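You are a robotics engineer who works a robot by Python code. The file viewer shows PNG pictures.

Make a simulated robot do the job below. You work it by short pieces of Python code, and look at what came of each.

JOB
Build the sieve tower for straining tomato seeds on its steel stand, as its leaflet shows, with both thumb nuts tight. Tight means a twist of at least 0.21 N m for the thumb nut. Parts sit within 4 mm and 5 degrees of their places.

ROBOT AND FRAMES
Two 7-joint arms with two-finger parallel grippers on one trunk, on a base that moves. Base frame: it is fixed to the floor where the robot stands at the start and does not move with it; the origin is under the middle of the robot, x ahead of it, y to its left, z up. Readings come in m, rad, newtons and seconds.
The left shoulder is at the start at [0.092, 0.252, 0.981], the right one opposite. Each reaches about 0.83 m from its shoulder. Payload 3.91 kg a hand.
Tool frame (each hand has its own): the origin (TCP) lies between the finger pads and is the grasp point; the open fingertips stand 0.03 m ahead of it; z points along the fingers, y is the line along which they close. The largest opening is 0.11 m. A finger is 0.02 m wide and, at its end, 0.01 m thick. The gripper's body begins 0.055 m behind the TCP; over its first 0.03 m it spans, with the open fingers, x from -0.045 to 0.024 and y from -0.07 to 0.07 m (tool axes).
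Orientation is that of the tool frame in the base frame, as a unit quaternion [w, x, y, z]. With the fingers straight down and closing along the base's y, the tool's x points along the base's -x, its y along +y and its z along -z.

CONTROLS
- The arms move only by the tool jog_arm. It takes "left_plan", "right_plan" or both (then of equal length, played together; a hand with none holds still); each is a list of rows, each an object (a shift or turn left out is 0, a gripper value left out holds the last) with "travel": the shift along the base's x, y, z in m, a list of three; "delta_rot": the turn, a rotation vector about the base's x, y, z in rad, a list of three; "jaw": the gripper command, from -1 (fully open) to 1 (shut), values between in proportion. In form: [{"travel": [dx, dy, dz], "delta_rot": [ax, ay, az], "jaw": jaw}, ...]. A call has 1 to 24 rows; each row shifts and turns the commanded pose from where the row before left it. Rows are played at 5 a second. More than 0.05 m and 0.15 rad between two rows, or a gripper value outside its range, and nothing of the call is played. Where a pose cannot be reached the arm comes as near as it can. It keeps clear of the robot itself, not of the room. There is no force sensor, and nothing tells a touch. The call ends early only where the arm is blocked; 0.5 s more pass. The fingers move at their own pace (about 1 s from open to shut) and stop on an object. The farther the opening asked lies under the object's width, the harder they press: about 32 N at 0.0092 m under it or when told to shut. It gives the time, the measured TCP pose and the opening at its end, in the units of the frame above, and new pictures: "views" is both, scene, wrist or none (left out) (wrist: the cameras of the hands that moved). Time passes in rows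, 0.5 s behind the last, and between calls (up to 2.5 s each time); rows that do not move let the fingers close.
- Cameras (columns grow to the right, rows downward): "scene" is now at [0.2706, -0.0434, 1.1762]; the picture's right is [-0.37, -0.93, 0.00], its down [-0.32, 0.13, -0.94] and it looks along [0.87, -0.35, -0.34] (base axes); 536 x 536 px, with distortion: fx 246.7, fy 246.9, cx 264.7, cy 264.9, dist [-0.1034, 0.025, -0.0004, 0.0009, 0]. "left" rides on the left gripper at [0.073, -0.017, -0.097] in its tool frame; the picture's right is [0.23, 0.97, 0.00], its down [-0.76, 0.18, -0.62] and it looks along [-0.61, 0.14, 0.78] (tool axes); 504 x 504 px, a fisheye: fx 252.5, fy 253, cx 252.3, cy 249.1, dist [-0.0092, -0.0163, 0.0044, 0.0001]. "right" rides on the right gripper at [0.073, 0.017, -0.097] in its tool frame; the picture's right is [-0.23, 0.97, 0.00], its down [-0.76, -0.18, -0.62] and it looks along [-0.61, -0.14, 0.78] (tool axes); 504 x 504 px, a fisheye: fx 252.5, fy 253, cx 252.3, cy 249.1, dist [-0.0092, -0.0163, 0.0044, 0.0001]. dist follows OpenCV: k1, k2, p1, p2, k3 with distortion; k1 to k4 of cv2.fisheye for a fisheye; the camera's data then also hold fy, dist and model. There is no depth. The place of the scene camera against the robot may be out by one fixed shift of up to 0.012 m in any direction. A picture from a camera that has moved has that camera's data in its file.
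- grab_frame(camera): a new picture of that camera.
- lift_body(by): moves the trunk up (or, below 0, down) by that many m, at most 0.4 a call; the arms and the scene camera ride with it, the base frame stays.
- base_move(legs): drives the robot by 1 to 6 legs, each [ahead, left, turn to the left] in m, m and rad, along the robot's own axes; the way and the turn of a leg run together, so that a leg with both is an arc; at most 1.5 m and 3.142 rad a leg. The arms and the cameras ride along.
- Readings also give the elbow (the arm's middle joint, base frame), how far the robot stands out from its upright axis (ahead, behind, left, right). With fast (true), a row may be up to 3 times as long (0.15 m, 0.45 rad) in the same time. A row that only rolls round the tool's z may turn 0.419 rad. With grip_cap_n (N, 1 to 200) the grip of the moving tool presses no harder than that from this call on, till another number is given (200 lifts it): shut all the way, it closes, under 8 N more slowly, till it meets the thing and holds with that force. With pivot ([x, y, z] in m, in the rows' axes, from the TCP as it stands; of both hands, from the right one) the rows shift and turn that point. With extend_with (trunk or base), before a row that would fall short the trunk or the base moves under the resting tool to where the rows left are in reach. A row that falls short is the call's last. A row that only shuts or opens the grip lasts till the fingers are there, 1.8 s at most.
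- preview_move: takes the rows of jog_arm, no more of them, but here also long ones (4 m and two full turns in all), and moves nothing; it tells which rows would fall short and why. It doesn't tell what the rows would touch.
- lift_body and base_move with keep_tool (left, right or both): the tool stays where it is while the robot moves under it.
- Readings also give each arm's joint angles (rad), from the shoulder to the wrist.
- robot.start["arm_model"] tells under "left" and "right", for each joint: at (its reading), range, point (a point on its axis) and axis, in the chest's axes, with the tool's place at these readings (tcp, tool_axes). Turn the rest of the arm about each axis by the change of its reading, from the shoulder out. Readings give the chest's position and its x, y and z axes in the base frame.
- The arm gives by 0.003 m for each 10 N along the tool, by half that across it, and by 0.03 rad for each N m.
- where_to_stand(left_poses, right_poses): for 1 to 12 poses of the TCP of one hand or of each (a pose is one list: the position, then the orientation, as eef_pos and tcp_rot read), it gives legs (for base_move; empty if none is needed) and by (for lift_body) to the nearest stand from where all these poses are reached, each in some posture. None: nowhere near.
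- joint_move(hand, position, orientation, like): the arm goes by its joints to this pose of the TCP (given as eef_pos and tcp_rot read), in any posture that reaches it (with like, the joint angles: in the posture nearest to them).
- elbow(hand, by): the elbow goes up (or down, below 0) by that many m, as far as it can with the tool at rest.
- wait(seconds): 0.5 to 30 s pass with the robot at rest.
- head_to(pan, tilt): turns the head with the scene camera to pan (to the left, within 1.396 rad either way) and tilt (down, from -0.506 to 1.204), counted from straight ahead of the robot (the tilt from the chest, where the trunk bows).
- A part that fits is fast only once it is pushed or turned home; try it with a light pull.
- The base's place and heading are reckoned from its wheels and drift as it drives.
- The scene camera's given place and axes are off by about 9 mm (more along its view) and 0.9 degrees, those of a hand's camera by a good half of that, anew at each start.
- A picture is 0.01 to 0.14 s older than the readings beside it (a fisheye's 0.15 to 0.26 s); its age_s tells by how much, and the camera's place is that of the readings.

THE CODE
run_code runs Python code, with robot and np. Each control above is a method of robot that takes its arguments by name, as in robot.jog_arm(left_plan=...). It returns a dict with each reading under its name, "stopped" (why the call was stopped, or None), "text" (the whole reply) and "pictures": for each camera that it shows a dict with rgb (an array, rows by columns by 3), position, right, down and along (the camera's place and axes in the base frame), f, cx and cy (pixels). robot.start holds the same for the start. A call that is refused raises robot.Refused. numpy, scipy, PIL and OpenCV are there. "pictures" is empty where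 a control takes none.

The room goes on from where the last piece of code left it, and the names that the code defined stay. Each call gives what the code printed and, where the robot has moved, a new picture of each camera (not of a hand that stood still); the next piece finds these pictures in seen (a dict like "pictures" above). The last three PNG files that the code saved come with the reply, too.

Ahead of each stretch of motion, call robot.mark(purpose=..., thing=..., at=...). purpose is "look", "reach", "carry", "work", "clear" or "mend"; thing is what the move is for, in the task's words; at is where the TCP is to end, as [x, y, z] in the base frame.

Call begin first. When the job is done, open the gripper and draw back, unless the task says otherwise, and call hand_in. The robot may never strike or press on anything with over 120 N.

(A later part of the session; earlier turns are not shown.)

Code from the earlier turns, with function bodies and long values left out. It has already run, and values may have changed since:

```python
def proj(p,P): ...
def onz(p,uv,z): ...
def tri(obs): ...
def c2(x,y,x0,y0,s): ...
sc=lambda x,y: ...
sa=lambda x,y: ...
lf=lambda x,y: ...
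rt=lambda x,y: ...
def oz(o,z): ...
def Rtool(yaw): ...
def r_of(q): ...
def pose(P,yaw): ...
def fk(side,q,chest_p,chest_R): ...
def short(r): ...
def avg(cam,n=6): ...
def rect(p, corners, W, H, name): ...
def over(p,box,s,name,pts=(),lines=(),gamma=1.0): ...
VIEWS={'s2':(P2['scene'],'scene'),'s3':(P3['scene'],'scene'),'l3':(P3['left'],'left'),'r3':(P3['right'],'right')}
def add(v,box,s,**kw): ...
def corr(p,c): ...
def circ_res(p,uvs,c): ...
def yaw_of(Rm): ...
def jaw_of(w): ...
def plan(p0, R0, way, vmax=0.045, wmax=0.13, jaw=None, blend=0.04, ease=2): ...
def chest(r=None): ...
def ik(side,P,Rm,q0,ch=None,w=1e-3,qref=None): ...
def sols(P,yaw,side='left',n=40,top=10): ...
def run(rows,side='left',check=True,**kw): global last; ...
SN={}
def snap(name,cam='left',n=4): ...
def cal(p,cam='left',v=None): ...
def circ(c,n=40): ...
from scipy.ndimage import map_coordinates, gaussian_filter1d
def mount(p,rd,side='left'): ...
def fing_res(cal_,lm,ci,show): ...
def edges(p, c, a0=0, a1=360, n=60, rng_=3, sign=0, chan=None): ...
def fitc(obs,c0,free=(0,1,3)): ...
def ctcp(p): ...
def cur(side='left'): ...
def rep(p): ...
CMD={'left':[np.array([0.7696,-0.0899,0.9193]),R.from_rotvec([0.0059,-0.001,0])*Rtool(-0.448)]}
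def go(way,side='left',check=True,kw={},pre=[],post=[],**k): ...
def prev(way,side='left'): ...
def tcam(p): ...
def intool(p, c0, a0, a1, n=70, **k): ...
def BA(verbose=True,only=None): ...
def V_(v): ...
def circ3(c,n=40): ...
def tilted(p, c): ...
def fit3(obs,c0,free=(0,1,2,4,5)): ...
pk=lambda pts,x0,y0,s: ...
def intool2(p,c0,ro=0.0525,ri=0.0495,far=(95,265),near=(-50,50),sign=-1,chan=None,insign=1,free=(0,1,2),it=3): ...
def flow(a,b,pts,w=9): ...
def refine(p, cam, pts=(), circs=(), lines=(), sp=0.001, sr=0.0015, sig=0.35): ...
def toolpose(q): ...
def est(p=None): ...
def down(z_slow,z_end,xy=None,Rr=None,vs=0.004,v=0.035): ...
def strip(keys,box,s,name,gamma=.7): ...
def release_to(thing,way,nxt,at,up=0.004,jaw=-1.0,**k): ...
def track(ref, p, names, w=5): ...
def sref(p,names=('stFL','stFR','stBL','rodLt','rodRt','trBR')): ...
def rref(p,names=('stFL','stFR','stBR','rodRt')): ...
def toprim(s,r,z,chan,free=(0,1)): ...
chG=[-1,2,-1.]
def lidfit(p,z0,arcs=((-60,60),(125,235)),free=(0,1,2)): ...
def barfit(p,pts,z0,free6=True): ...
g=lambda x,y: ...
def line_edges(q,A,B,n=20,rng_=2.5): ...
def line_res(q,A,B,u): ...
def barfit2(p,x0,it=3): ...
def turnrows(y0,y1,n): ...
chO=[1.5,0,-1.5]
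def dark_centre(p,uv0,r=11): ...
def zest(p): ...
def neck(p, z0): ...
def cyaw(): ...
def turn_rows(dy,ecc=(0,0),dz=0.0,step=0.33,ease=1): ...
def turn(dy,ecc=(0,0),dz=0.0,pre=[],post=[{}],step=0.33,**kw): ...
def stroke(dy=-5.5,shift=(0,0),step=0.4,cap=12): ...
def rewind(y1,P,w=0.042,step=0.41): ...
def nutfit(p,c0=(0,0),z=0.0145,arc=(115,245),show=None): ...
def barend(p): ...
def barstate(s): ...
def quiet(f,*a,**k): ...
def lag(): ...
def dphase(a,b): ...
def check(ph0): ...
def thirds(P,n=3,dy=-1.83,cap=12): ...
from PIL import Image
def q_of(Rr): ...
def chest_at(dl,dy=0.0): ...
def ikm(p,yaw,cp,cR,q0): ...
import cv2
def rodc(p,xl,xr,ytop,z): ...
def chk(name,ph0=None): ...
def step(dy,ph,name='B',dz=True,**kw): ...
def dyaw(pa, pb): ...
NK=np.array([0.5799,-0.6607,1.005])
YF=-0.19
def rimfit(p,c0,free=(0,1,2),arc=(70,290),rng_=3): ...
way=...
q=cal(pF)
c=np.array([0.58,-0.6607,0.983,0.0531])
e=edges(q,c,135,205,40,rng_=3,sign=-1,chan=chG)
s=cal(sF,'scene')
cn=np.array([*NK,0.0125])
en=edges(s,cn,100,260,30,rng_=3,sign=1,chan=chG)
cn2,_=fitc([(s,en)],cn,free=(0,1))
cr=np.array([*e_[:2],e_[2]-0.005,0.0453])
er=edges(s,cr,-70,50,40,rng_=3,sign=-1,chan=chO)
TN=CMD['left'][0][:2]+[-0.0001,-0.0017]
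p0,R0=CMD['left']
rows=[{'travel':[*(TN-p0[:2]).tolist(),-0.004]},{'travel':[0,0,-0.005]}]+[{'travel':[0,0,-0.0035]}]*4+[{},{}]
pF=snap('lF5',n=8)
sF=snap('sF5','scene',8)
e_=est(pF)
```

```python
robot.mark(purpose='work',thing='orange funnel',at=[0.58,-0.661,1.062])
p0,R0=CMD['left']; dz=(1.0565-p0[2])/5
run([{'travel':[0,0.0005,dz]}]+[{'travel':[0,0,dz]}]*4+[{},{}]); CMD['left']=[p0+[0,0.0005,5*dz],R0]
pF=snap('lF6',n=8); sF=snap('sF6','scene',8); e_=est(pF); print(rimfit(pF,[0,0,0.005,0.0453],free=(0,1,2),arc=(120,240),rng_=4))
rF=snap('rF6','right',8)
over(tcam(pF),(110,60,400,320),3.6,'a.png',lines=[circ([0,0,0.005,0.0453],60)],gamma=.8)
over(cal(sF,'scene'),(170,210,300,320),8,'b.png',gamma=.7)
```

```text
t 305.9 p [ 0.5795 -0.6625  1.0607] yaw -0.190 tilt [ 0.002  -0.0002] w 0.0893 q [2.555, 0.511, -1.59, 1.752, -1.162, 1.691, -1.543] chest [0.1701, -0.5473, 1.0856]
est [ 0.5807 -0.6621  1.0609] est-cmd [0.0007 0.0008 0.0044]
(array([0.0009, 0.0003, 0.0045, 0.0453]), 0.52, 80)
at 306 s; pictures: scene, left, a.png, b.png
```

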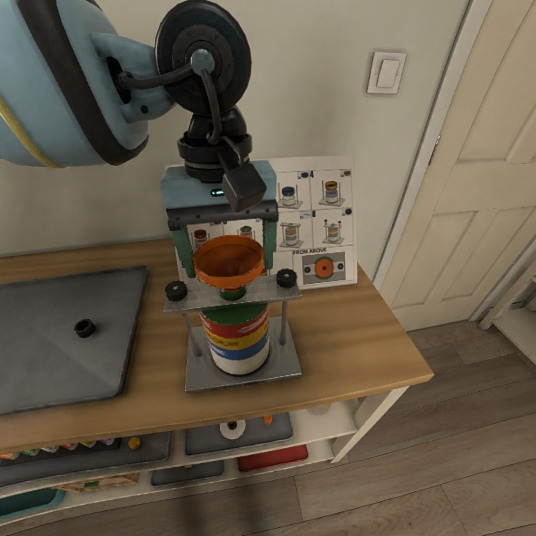

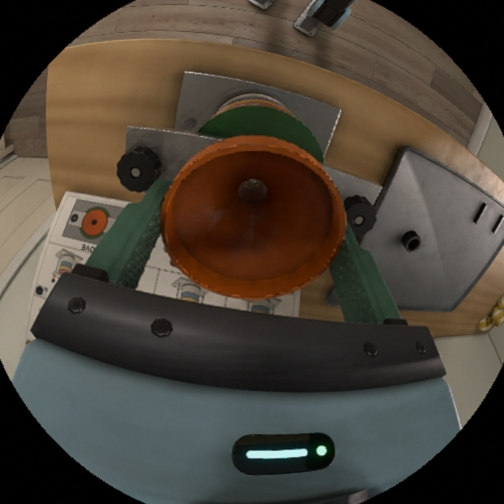

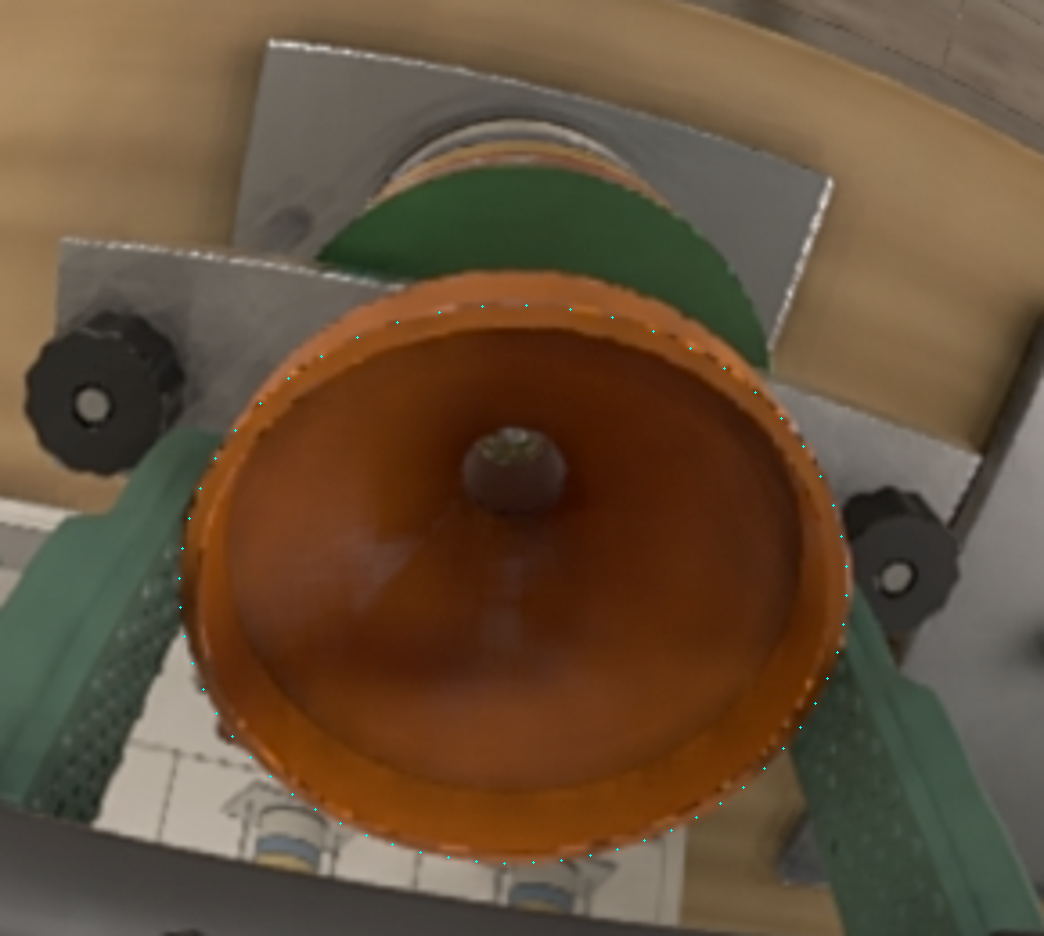

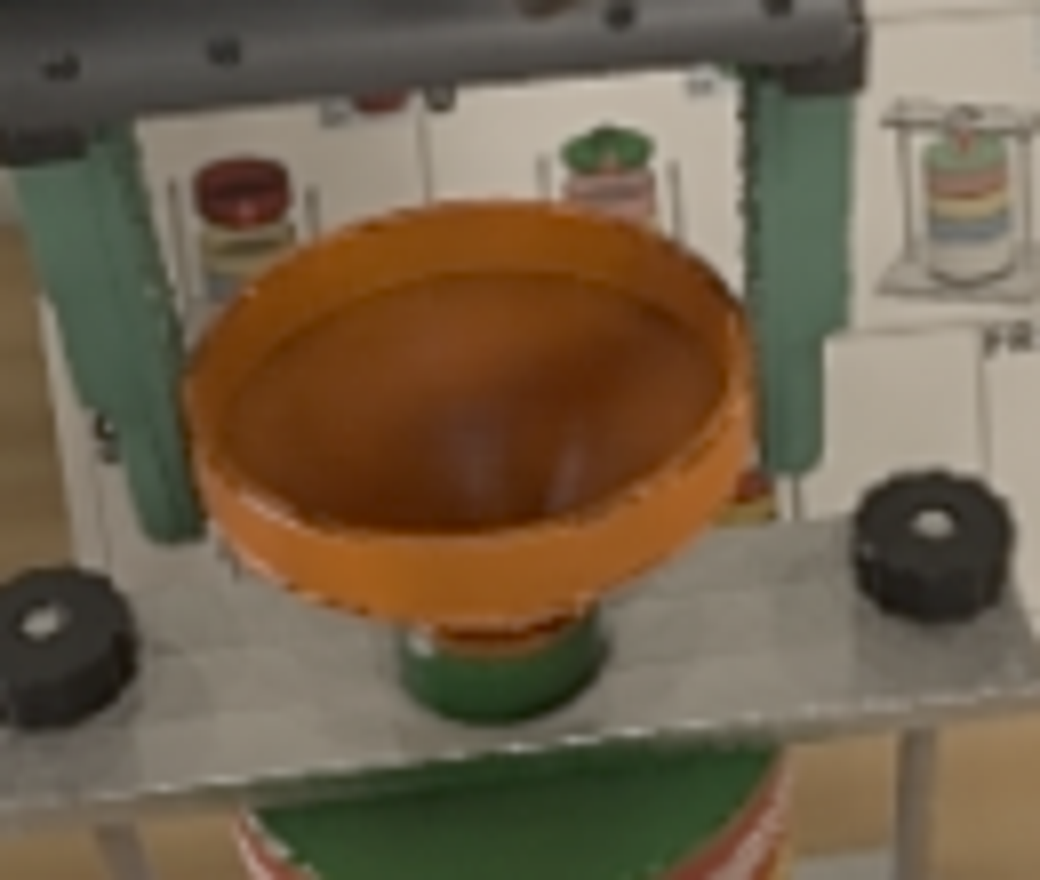

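```python
run([{'travel':[0,0,-0.002]}]*2+[{},{}]); CMD['left'][0]=CMD['left'][0]+[0,0,-0.004]
pF=snap('lF7',n=8); sF=snap('sF7','scene',8); e_=est(pF); print(rimfit(pF,[0,0,0.005,0.0453],free=(0,1,2),arc=(120,240),rng_=4))
strip(['sF6','sF7'],(195,235,275,310),7,'b.png',.7)
strip(['lF6','lF7'],(115,125,375,305),2,'a.png',.8)
```

```text
t 306.8 p [ 0.5793 -0.6624  1.0607] yaw -0.190 tilt [-0.0022 -0.0018] w 0.0893 q [2.553, 0.513, -1.588, 1.756, -1.166, 1.689, -1.541] chest [0.17, -0.5473, 1.0856]
est [ 0.5804 -0.6616  1.061 ] est-cmd [0.0004 0.0013 0.0085]
(array([0.0011, 0.0003, 0.0044, 0.0453]), 0.46, 80)
at 307 s; pictures: scene, b.png, a.png
```

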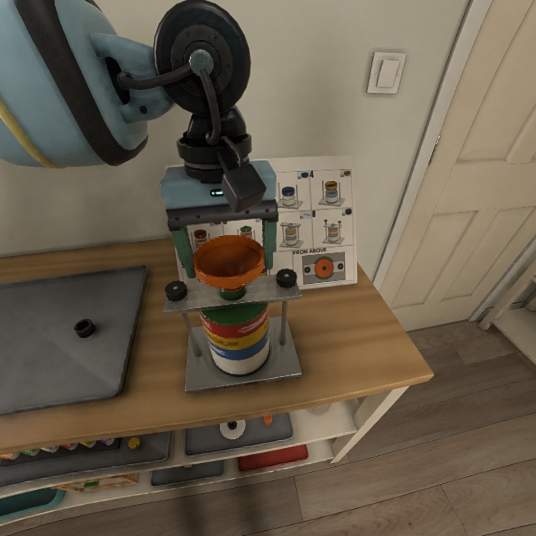

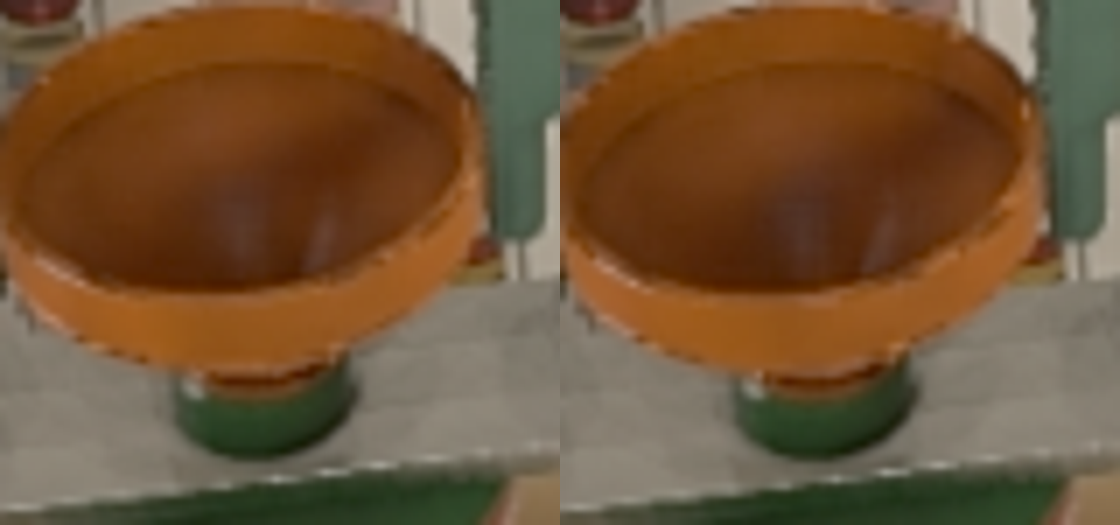

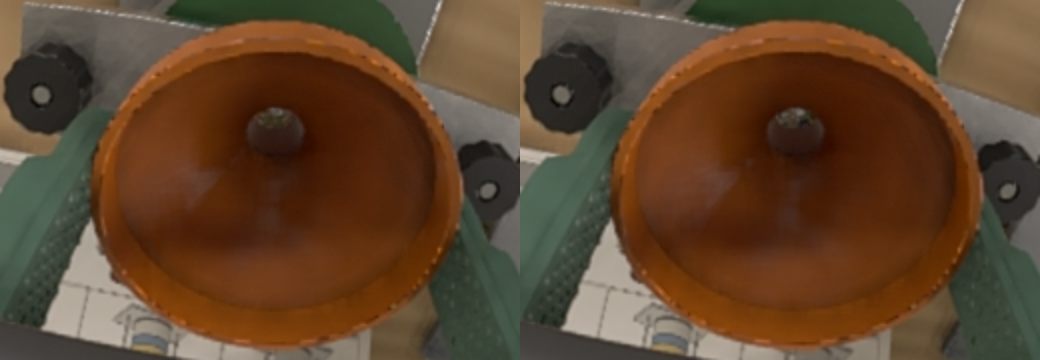

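```python
run([{'travel':[0,0,0.003]}]*3+[{},{}]); CMD['left'][0]=CMD['left'][0]+[0,0,0.009]
pF=snap('lF8',n=8); sF=snap('sF8','scene',8); e_=est(pF); print(rimfit(pF,[0,0,0.005,0.0453],free=(0,1,2),arc=(120,240),rng_=4))
strip(['sF7','sF8'],(195,235,275,310),7,'b.png',.7)
```

```text
t 307.9 p [ 0.5802 -0.6612  1.0643] yaw -0.190 tilt [-0.0004 -0.004 ] w 0.0893 q [2.559, 0.51, -1.585, 1.751, -1.159, 1.698, -1.541] chest [0.1704, -0.5476, 1.0855]
est [ 0.58   -0.6613  1.0643] est-cmd [0.     0.0016 0.0028]
(array([0.0004, 0.0005, 0.0049, 0.0453]), 0.33, 80)
at 308 s; pictures: scene, left, b.png
```

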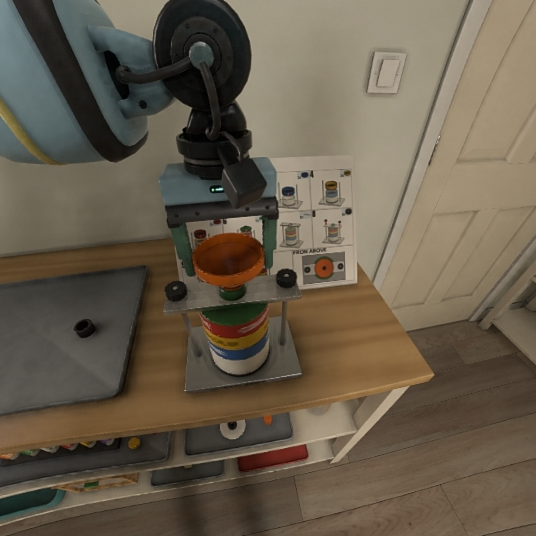

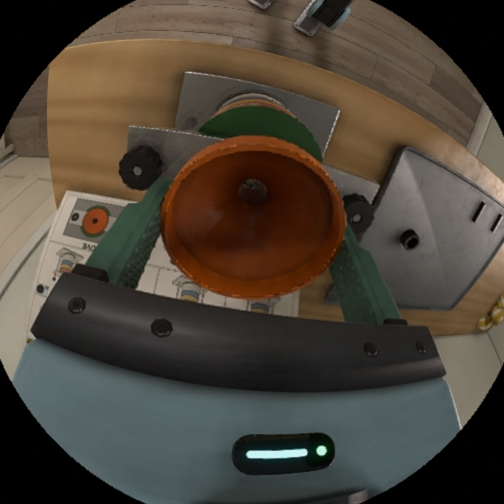

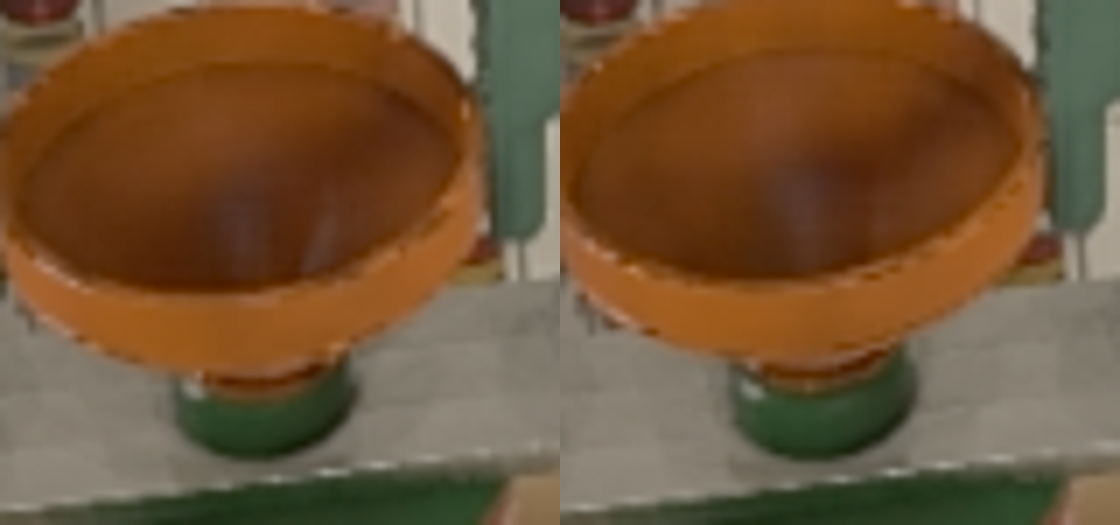

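```python
print([k for k in VIEWS], [k for k in SN][:60])
best=SN['lB7']
over(SN['sF0'],(160,150,365,300),5,'a.png',gamma=.9)
over(SN['lA20'],(0,60,170,300),4.3,'b.png',gamma=.9)
over(SN['lA0'],(60,0,230,110),6,'c.png',gamma=.9)
```

```text
['s2', 's3', 'l3', 'r3', 'l4', 'l8', 's8', 'r8', 'l5', 'l7', 'l15', 'l25', 'l20', 'l33', 'l41', 'l34'] ['l4', 's4', 'l5', 'l6', 'l7', 'l8', 's8', 'r8', 'l9', 's9', 'l10', 'l11', 'l12', 's12', 'l13', 's13', 'r13', 'l14', 'l15', 's15', 'l16', 'l17', 'l18', 's18', 'r18', 'l19', 's19', 'l20', 's20', 'r20', 'l21', 'l22', 'l23', 's23', 'r23', 'l24', 's24', 'l25', 's25', 'l26', 'l27', 'l28', 's28', 'l29', 's29', 'l30', 'l31', 'l32', 's32', 'r32', 'l33', 's33', 'l34', 'l35', 'l36', 's36', 'l37', 's37', 'r37', 'l38']
at 308 s; pictures: a.png, b.png, c.png
```

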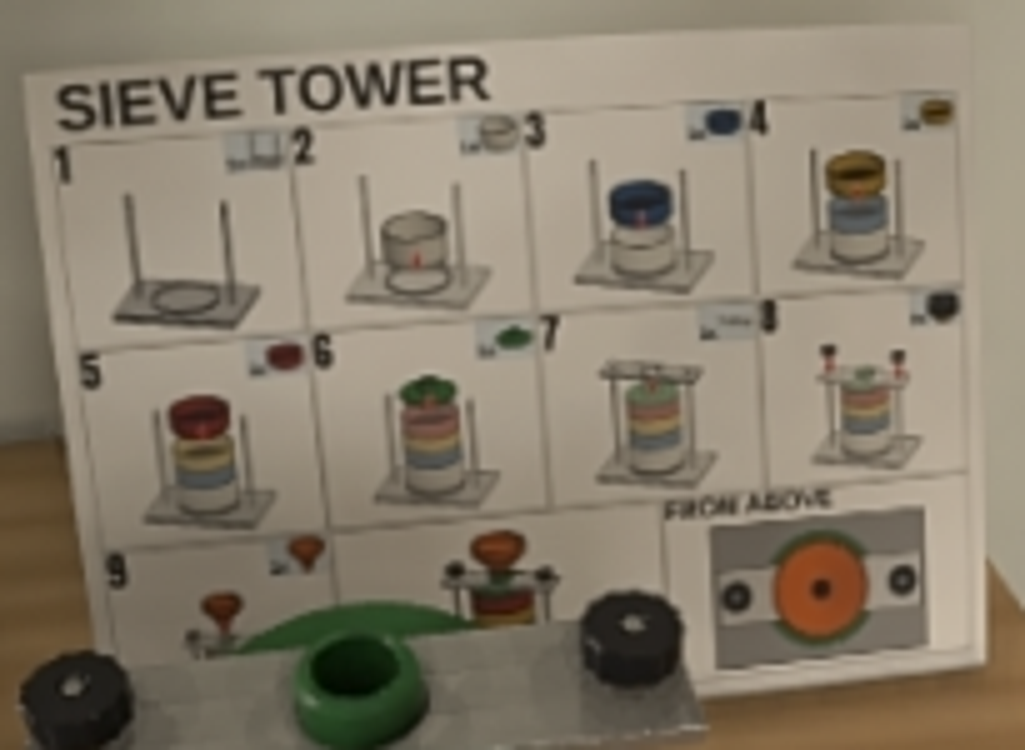

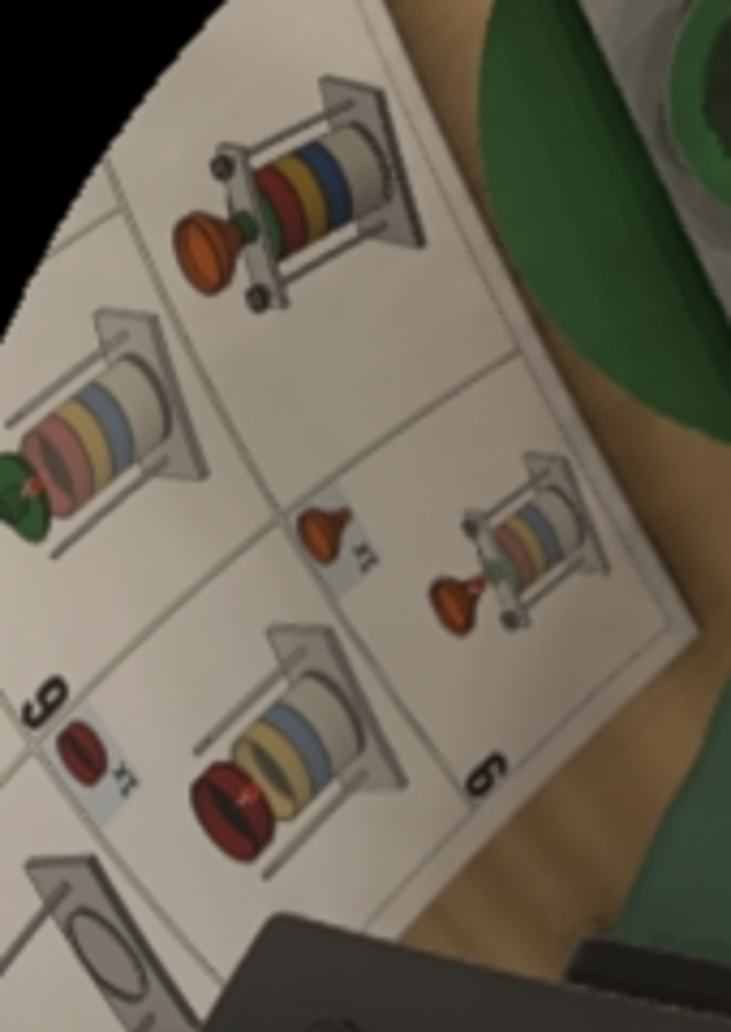

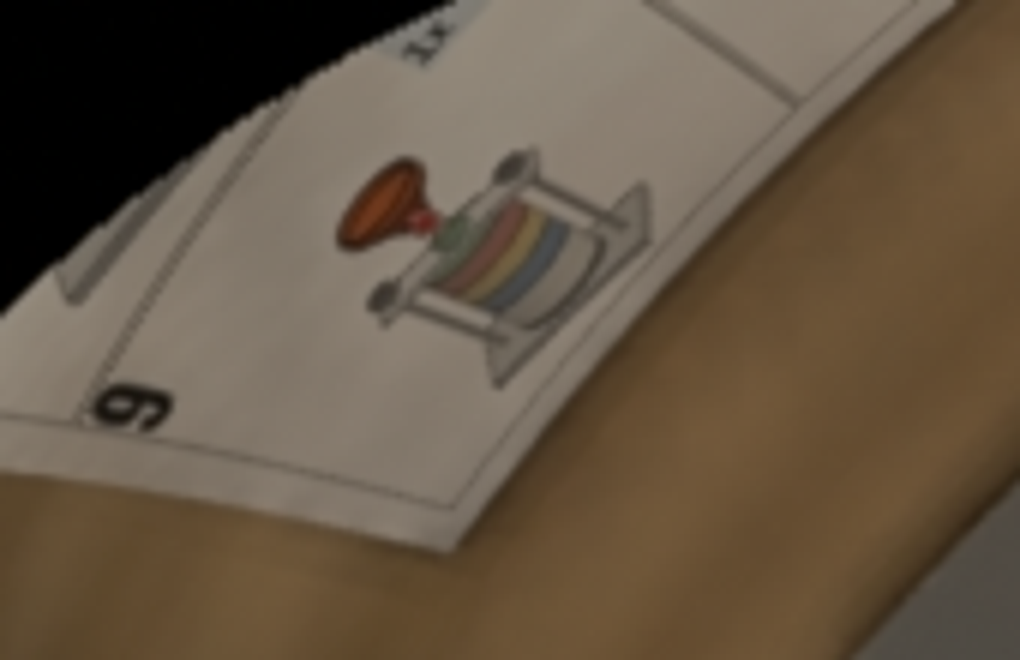

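```python
# holder height from the scene picture with the funnel lifted
s=cal(SN['sF3'],'scene'); cb=np.array([0.734,-0.362,0.8225,0.017])
eb=edges(s,cb,130,250,30,rng_=3,sign=1); cb,r1=fitc([(s,eb)],cb,free=(0,1)); 
ct=np.array([cb[0],cb[1],0.844,0.017]); et=edges(s,ct,-40,70,30,rng_=3,sign=1); ct,r2=fitc([(s,et)],ct,free=(2,)); print('holder',cb,r1,ct,r2)
over(s,(65,305,105,345),22,'a.png',lines=[circ(cb),circ(ct),circ([*ct[:3],0.0125])],gamma=.6)
# collar in the air and at the stop
out=[]
for k in ('sF4','sF5','sF7','sF8'):
    s=cal(SN[k],'scene'); zt=SN[k]['rd']['left_eef_pos'][2]
    cr=np.array([0.579,-0.661,zt-0.005,0.0453]); er=edges(s,cr,-70,50,40,rng_=3,sign=-1,chan=chO); cr,rr=fitc([(s,er)],cr,free=(1,2)); print(k,zt,'rim',cr,rr)
    ax=np.arctan2(s['position'][1]+0.661,s['position'][0]-0.579); n=np.array([np.cos(ax),np.sin(ax),0])
    zs=np.arange(0.985,1.045,0.0005); P=np.array([0.579,cr[1],0])+n*0.0165+np.c_[0*zs,0*zs,zs]; t=np.array([-n[1],n[0],0])
    img=SN[k]['rgb'].astype(float); pr=np.mean([np.stack([map_coordinates(img[...,ch],proj(s,P+t*a-n*a*a/0.033)[:,::-1].T,order=3) for ch in range(3)],1) for a in np.linspace(-.005,.005,9)],0)
    out.append(pr)
    print(' '.join('%.4f:%d/%d'%(z,p[0],p[1]) for z,p in zip(zs[::2],pr[::2]) if abs(z-(cr[2]-0.052))<0.009))
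ims=[Image.fromarray((255*(SN[k]['rgb']/255.)**.7).astype(np.uint8)).crop((214,262,252,304)).resize((304,336),Image.BICUBIC) for k in ('sF4','sF5','sF7','sF8')]
W=Image.new('RGB',(1216,336)); [W.paste(im,(304*i,0)) for i,im in enumerate(ims)]; W.save('b.png')
```

```text
holder [ 0.7323 -0.3616  0.8225  0.017 ] 0.04 [ 0.7323 -0.3616  0.8424  0.017 ] 0.14
sF4 1.0956 rim [ 0.579  -0.6592  1.0901  0.0453] 0.28
1.0300:98/44 1.0310:98/44 1.0320:99/44 1.0330:99/44 1.0340:99/44 1.0350:99/44 1.0360:98/43 1.0370:98/42 1.0380:102/43 1.0390:110/51 1.0400:117/59 1.0410:107/52 1.0420:80/30 1.0430:64/17 1.0440:71/25
sF5 1.0738 rim [ 0.579  -0.6618  1.0679  0.0453] 0.21
1.0070:28/27 1.0080:33/25 1.0090:42/25 1.0100:50/26 1.0110:57/27 1.0120:63/28 1.0130:67/28 1.0140:69/28 1.0150:73/29 1.0160:84/37 1.0170:98/49 1.0180:103/54 1.0190:90/43 1.0200:64/21 1.0210:49/9 1.0220:59/20 1.0230:82/43 1.0240:104/62
sF7 1.0607 rim [ 0.579  -0.6616  1.0557  0.0453] 0.34
0.9950:18/31 0.9960:18/32 0.9970:19/33 0.9980:19/34 0.9990:20/35 1.0000:23/37 1.0010:25/37 1.0020:30/37 1.0030:36/36 1.0040:45/36 1.0050:56/38 1.0060:65/38 1.0070:65/32 1.0080:60/23 1.0090:57/19 1.0100:67/26 1.0110:87/44 1.0120:103/55
sF8 1.0643 rim [ 0.579  -0.6619  1.0589  0.0453] 0.25
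0.9980:21/37 0.9990:22/39 1.0000:24/41 1.0010:26/42 1.0020:28/43 1.0030:29/42 1.0040:28/39 1.0050:27/33 1.0060:29/29 1.0070:40/32 1.0080:53/37 1.0090:61/38 1.0100:60/31 1.0110:53/21 1.0120:53/19 1.0130:68/31 1.0140:86/46 1.0150:97/54
at 308 s; pictures: a.png, b.png
```

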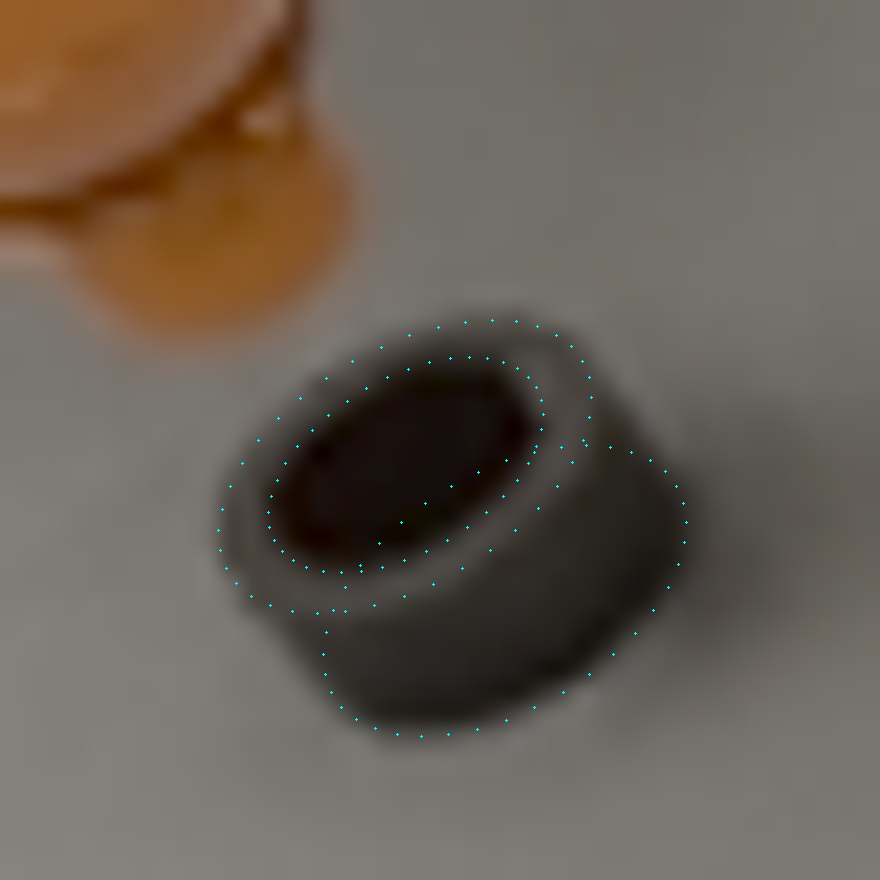

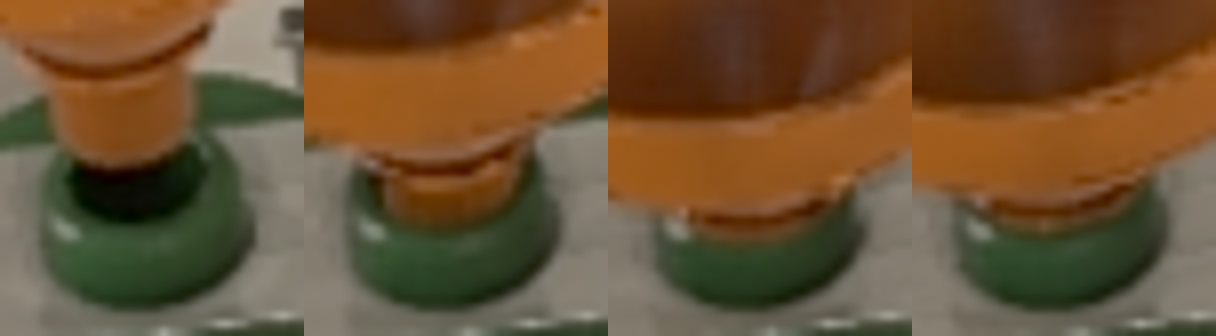

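```python
def relz(pa,pb):
    # rise of the hand against the nuts and bar between two hand pictures
    q=tcam(pa); g=lambda p:cv2.cvtColor(p['rgb'].astype(np.uint8),cv2.COLOR_RGB2GRAY); zt=pa['rd']['left_eef_pos'][2]
    U=proj(cal(pa),[[0.5658,-0.7384,1.007],[0.5953,-0.5838,1.007]]).astype(np.float32)
    v,st,er=cv2.calcOpticalFlowPyrLK(g(pa),g(pb),U.reshape(-1,1,2),None,winSize=(15,15),maxLevel=2)
    Xa=onz(q,U.astype(float),zt-1.007); Xb=onz(q,v[:,0].astype(float),zt-1.007)
    return round((np.linalg.norm(Xa[0]-Xa[1])/np.linalg.norm(Xb[0]-Xb[1])-1)*(zt-1.007+0.097)*1e3,2)
print('first pull',relz(SN['lF7'],SN['lF8']),'press',relz(SN['lF6'],SN['lF7']))
robot.mark(purpose='work',thing='orange funnel',at=[0.58,-0.661,1.061])
p0,R0=CMD['left']
rows=[{'travel':[0,0,z]} for z in (0.005,0.011,0.007)]+[{}]+[{'travel':[0,0,z]} for z in (-0.004,-0.006,-0.006,-0.005,-0.0035)]+[{},{}]
run(rows); CMD['left'][0]=p0+np.sum([r.get('travel',[0,0,0]) for r in rows],0)
pF=snap('lF9',n=8); e_=est(pF); print(CMD['left'][0],relz(SN['lF7'],pF),rimfit(pF,[0,0,0.005,0.0453],free=(0,1,2),arc=(120,240),rng_=4))
```

```text
first pull 3.79 press 0.02
t 310.2 p [ 0.5814 -0.6623  1.0632] yaw -0.192 tilt [0. 0.] w 0.0893 q [2.564, 0.51, -1.597, 1.749, -1.154, 1.691, -1.546] chest [0.1703, -0.5475, 1.0853]
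est [ 0.581  -0.6617  1.063 ] est-cmd [0.001  0.0012 0.003 ]
[ 0.58   -0.6629  1.06  ] 2.31 (array([0.0001, 0.0006, 0.0052, 0.0453]), 0.43, 80)
at 310 s; pictures: scene
```

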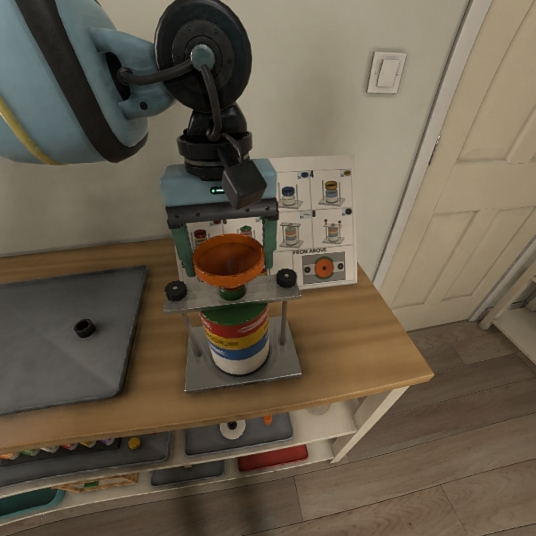

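```python
run([{'travel':[0,0,-0.0025]}]*4+[{},{}]); CMD['left'][0]=CMD['left'][0]+[0,0,-0.01]
pP=snap('lF10',n=8); e_=est(pP); print(CMD['left'][0],relz(SN['lF7'],pP),rimfit(pP,[0,0,0.005,0.0453],free=(0,1,2),arc=(120,240),rng_=4))
run([{'travel':[0,0,z]} for z in (0.004,0.003,0.0018)]+[{},{}]); CMD['left'][0]=CMD['left'][0]+[0,0,0.0088]
pF=snap('lF11',n=8); e_=est(pF); print(CMD['left'][0],relz(pP,pF),rimfit(pF,[0,0,0.005,0.0453],free=(0,1,2),arc=(120,240),rng_=4))
strip(['lF10','lF11'],(115,125,375,305),2,'a.png',.8)
```

```text
t 311.5 p [ 0.5795 -0.6616  1.0605] yaw -0.190 tilt [-0.0026 -0.0058] w 0.0893 q [2.559, 0.515, -1.593, 1.758, -1.162, 1.684, -1.541] chest [0.1698, -0.5473, 1.0853]
est [ 0.5805 -0.6614  1.061 ] est-cmd [0.0005 0.0015 0.011 ]
[ 0.58   -0.6629  1.05  ] -0.04 (array([0.0016, 0.0001, 0.004 , 0.0453]), 0.38, 80)
t 312.6 p [ 0.5795 -0.6618  1.0606] yaw -0.190 tilt [-0.0004 -0.004 ] w 0.0893 q [2.559, 0.511, -1.592, 1.758, -1.161, 1.688, -1.539] chest [0.1704, -0.5476, 1.0852]
est [ 0.5799 -0.6616  1.0614] est-cmd [-0.0001  0.0013  0.0026]
[ 0.58   -0.6629  1.0588] 0.06 (array([ 0.002 , -0.    ,  0.0036,  0.0453]), 0.46, 80)
at 313 s; pictures: scene, a.png
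```

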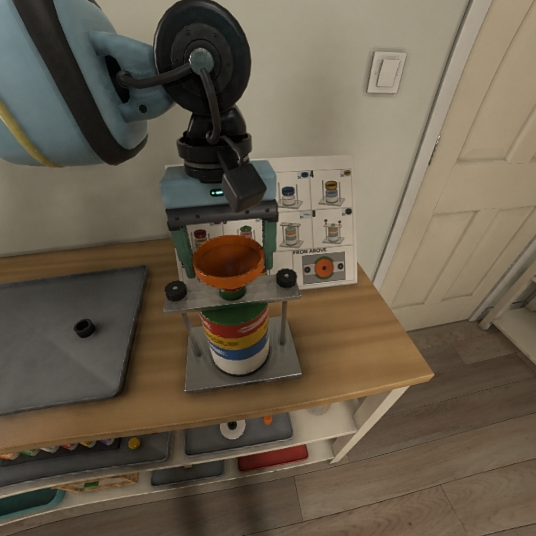

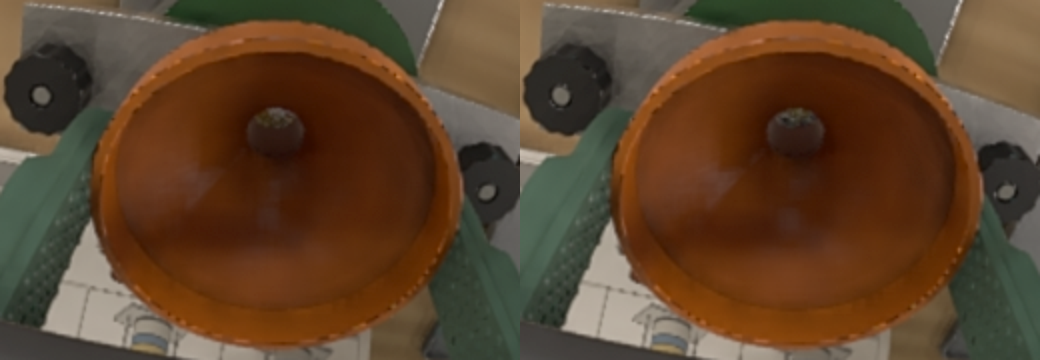

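```python
p0,R0=CMD['left']; E=np.array([0.575,-0.47,1.13])
robot.mark(purpose='clear',thing='orange funnel',at=E.tolist())
way=[(np.r_[p0[:2],1.122],R0),(E,R0)]
go(way,pre=[{'jaw':-1.0}],post=[{},{}],vmax=0.035,blend=0.015)
pE=snap('lE',n=8); sE=snap('sE','scene',8); rE=snap('rE','right',8); est(pE)
over(cal(sE,'scene'),(140,210,330,410),5,'a.png',gamma=.75)
over(cal(pE),(0,40,260,300),4,'b.png',gamma=.8)
```

```text
t 316.0 p [ 0.5735 -0.4697  1.133 ] yaw -0.190 tilt [-0.0004 -0.004 ] w 0.1099 q [2.735, 1.014, -1.464, 2.049, -0.962, 1.95, -1.634] chest [0.17, -0.5478, 1.086]
est [ 0.5746 -0.4698  1.1333] est-cmd [-0.0004  0.0002  0.0033]
at 316 s; pictures: scene, left, a.png, b.png
```

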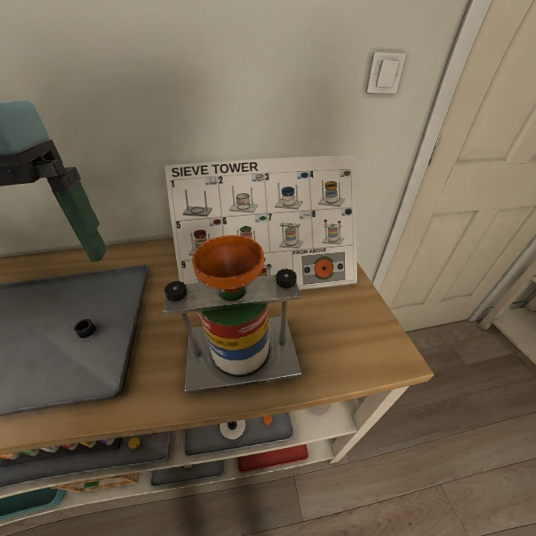

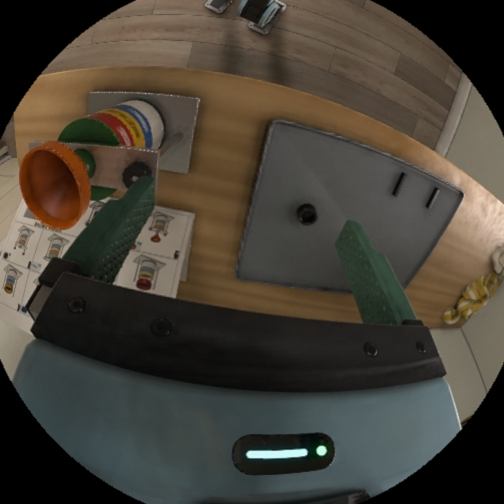

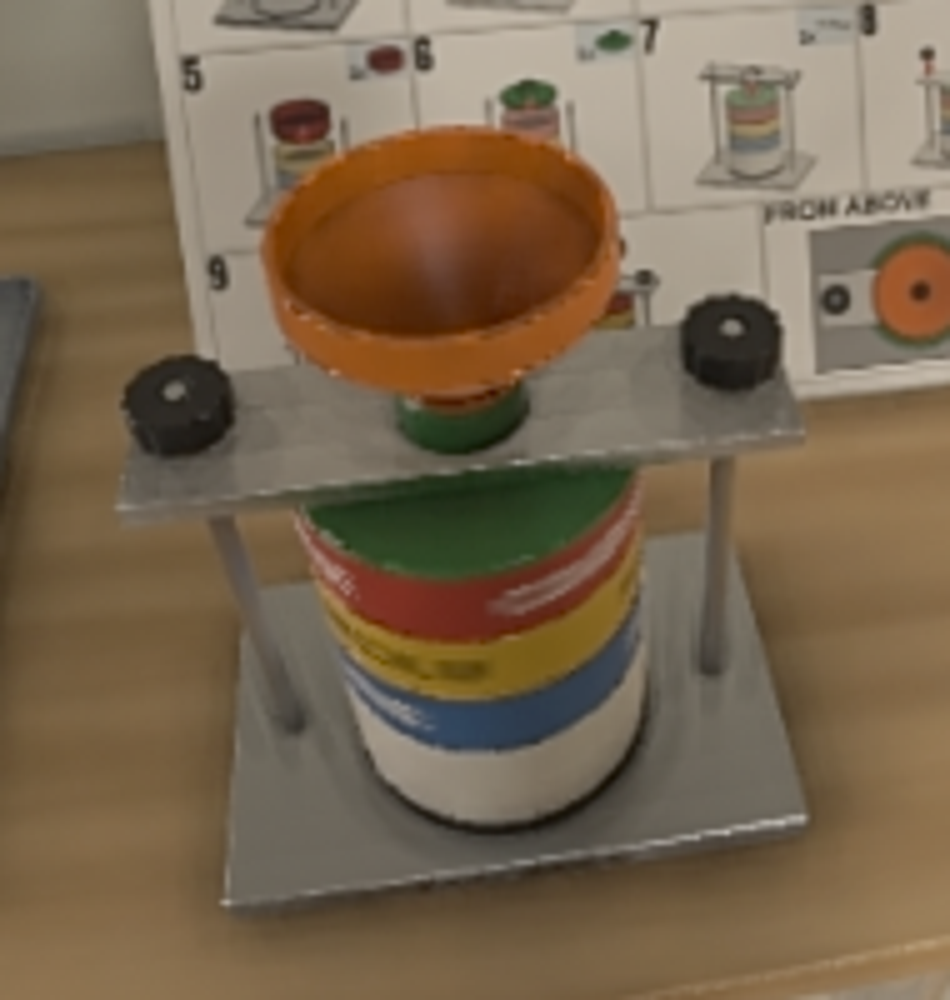

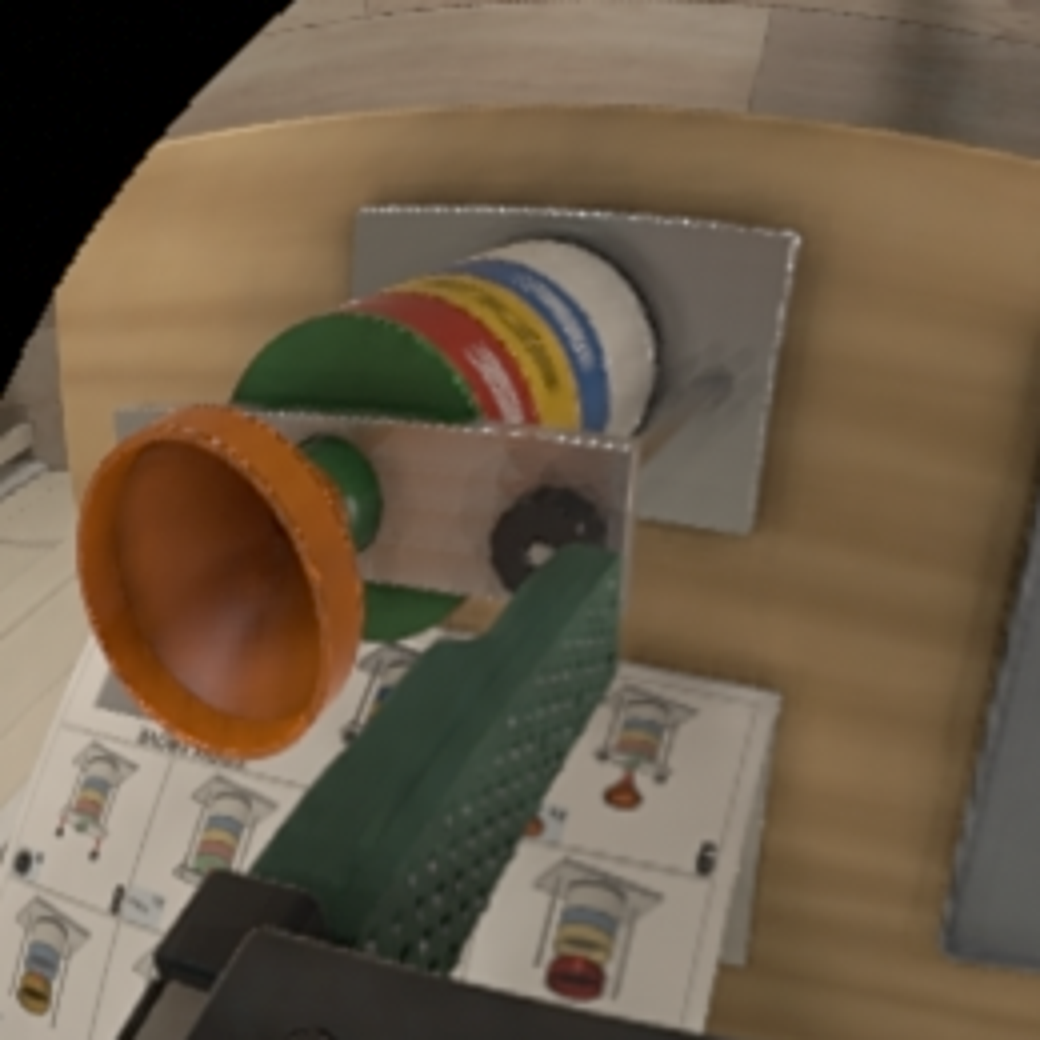

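```python
s=cal(sE,'scene'); l=cal(pE)
c=np.array([0.58,-0.661,1.056,0.0453]); es=edges(s,c,-75,55,50,rng_=3,sign=-1,chan=chO); el=edges(l,c,-160,-20,50,rng_=3,sign=-1,chan=chO)
print('funnel rim',fitc([(s,es),(l,el)],c,free=(0,1,2)), fit3([(s,es),(l,el)],np.r_[c,0,0]))
print('bar',barstate(sE))
Ls=[circ([0.5795,-0.6615,z,0.0527],70) for z in (0.8335,0.887,0.918,0.949,0.981)]+[circ([0.5795,-0.6615,1.056,0.0453],60)]
over(s,(140,210,330,410),5,'a.png',lines=Ls,gamma=.75)
over(cal(rE,'right'),(400,120,504,240),9,'b.png',gamma=.8)
for nm,z,ch,sg in (('lid',0.983,chG,-1),):
    c=np.array([0.58,-0.661,z,0.0531]); print(nm,fitc([(s,edges(s,c,130,215,40,rng_=3,sign=sg,chan=ch)),(l,edges(l,c,135,215,40,rng_=3,sign=sg,chan=ch))],c,free=(0,1,2)))
```

```text
funnel rim (array([ 0.58  , -0.6625,  1.0549,  0.0453]), 0.25) (array([ 0.5806, -0.6625,  1.0551,  0.0453,  0.0025,  0.0161]), 0.23)
refine [ 0.0003 -0.0007 -0.0011  0.0016  0.0013  0.0036] rms 13.7585
bar [np.float64(0.4), np.float64(-0.2), np.float64(-0.5), np.float64(-2.2)]
lid (array([ 0.5811, -0.6615,  0.9774,  0.0531]), 0.3)
at 316 s; pictures: a.png, b.png
```

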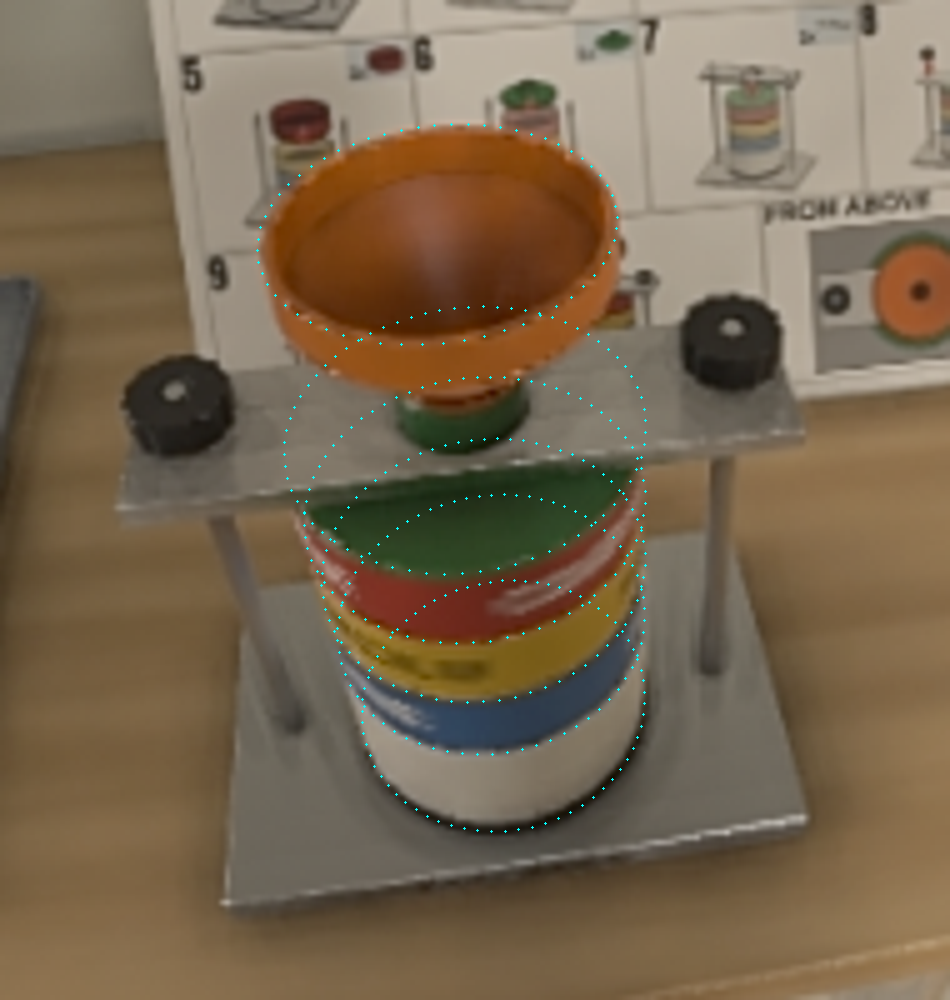

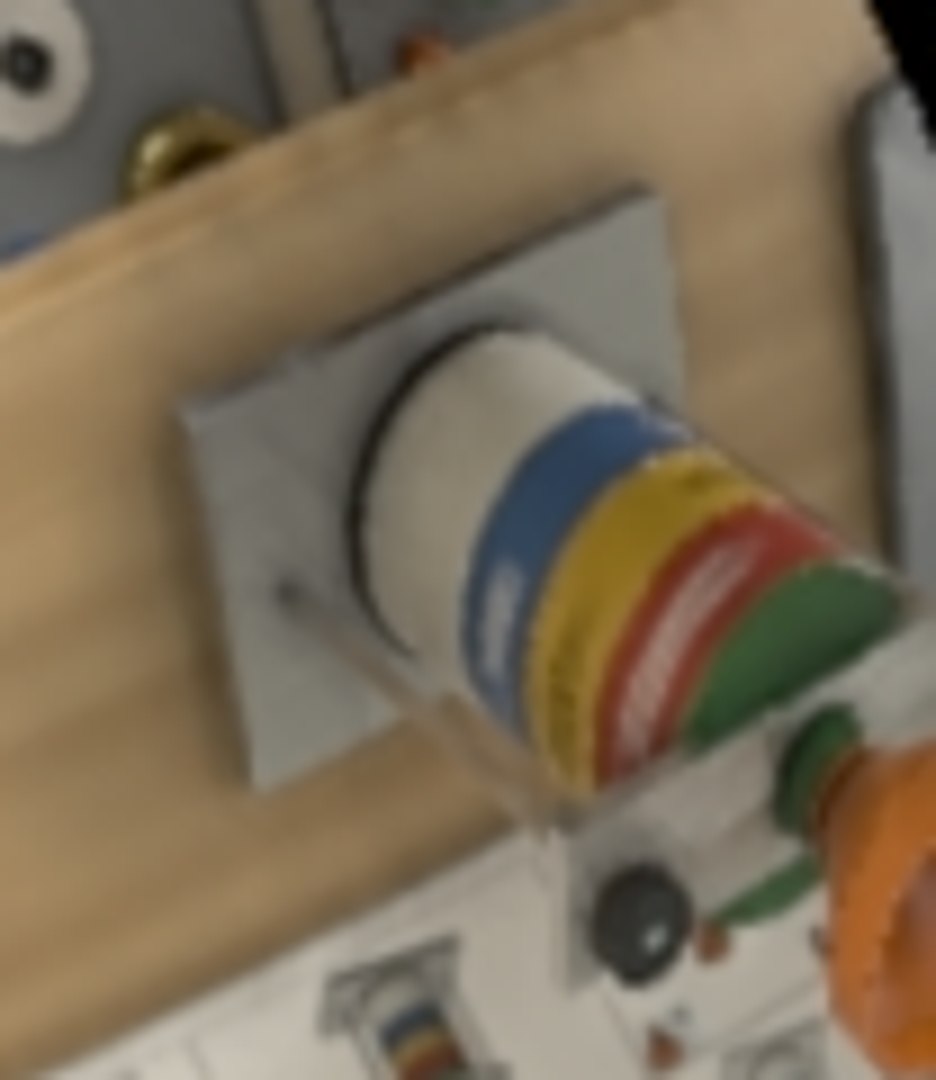

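Request:
hand_in()

```text
Handed in.
```

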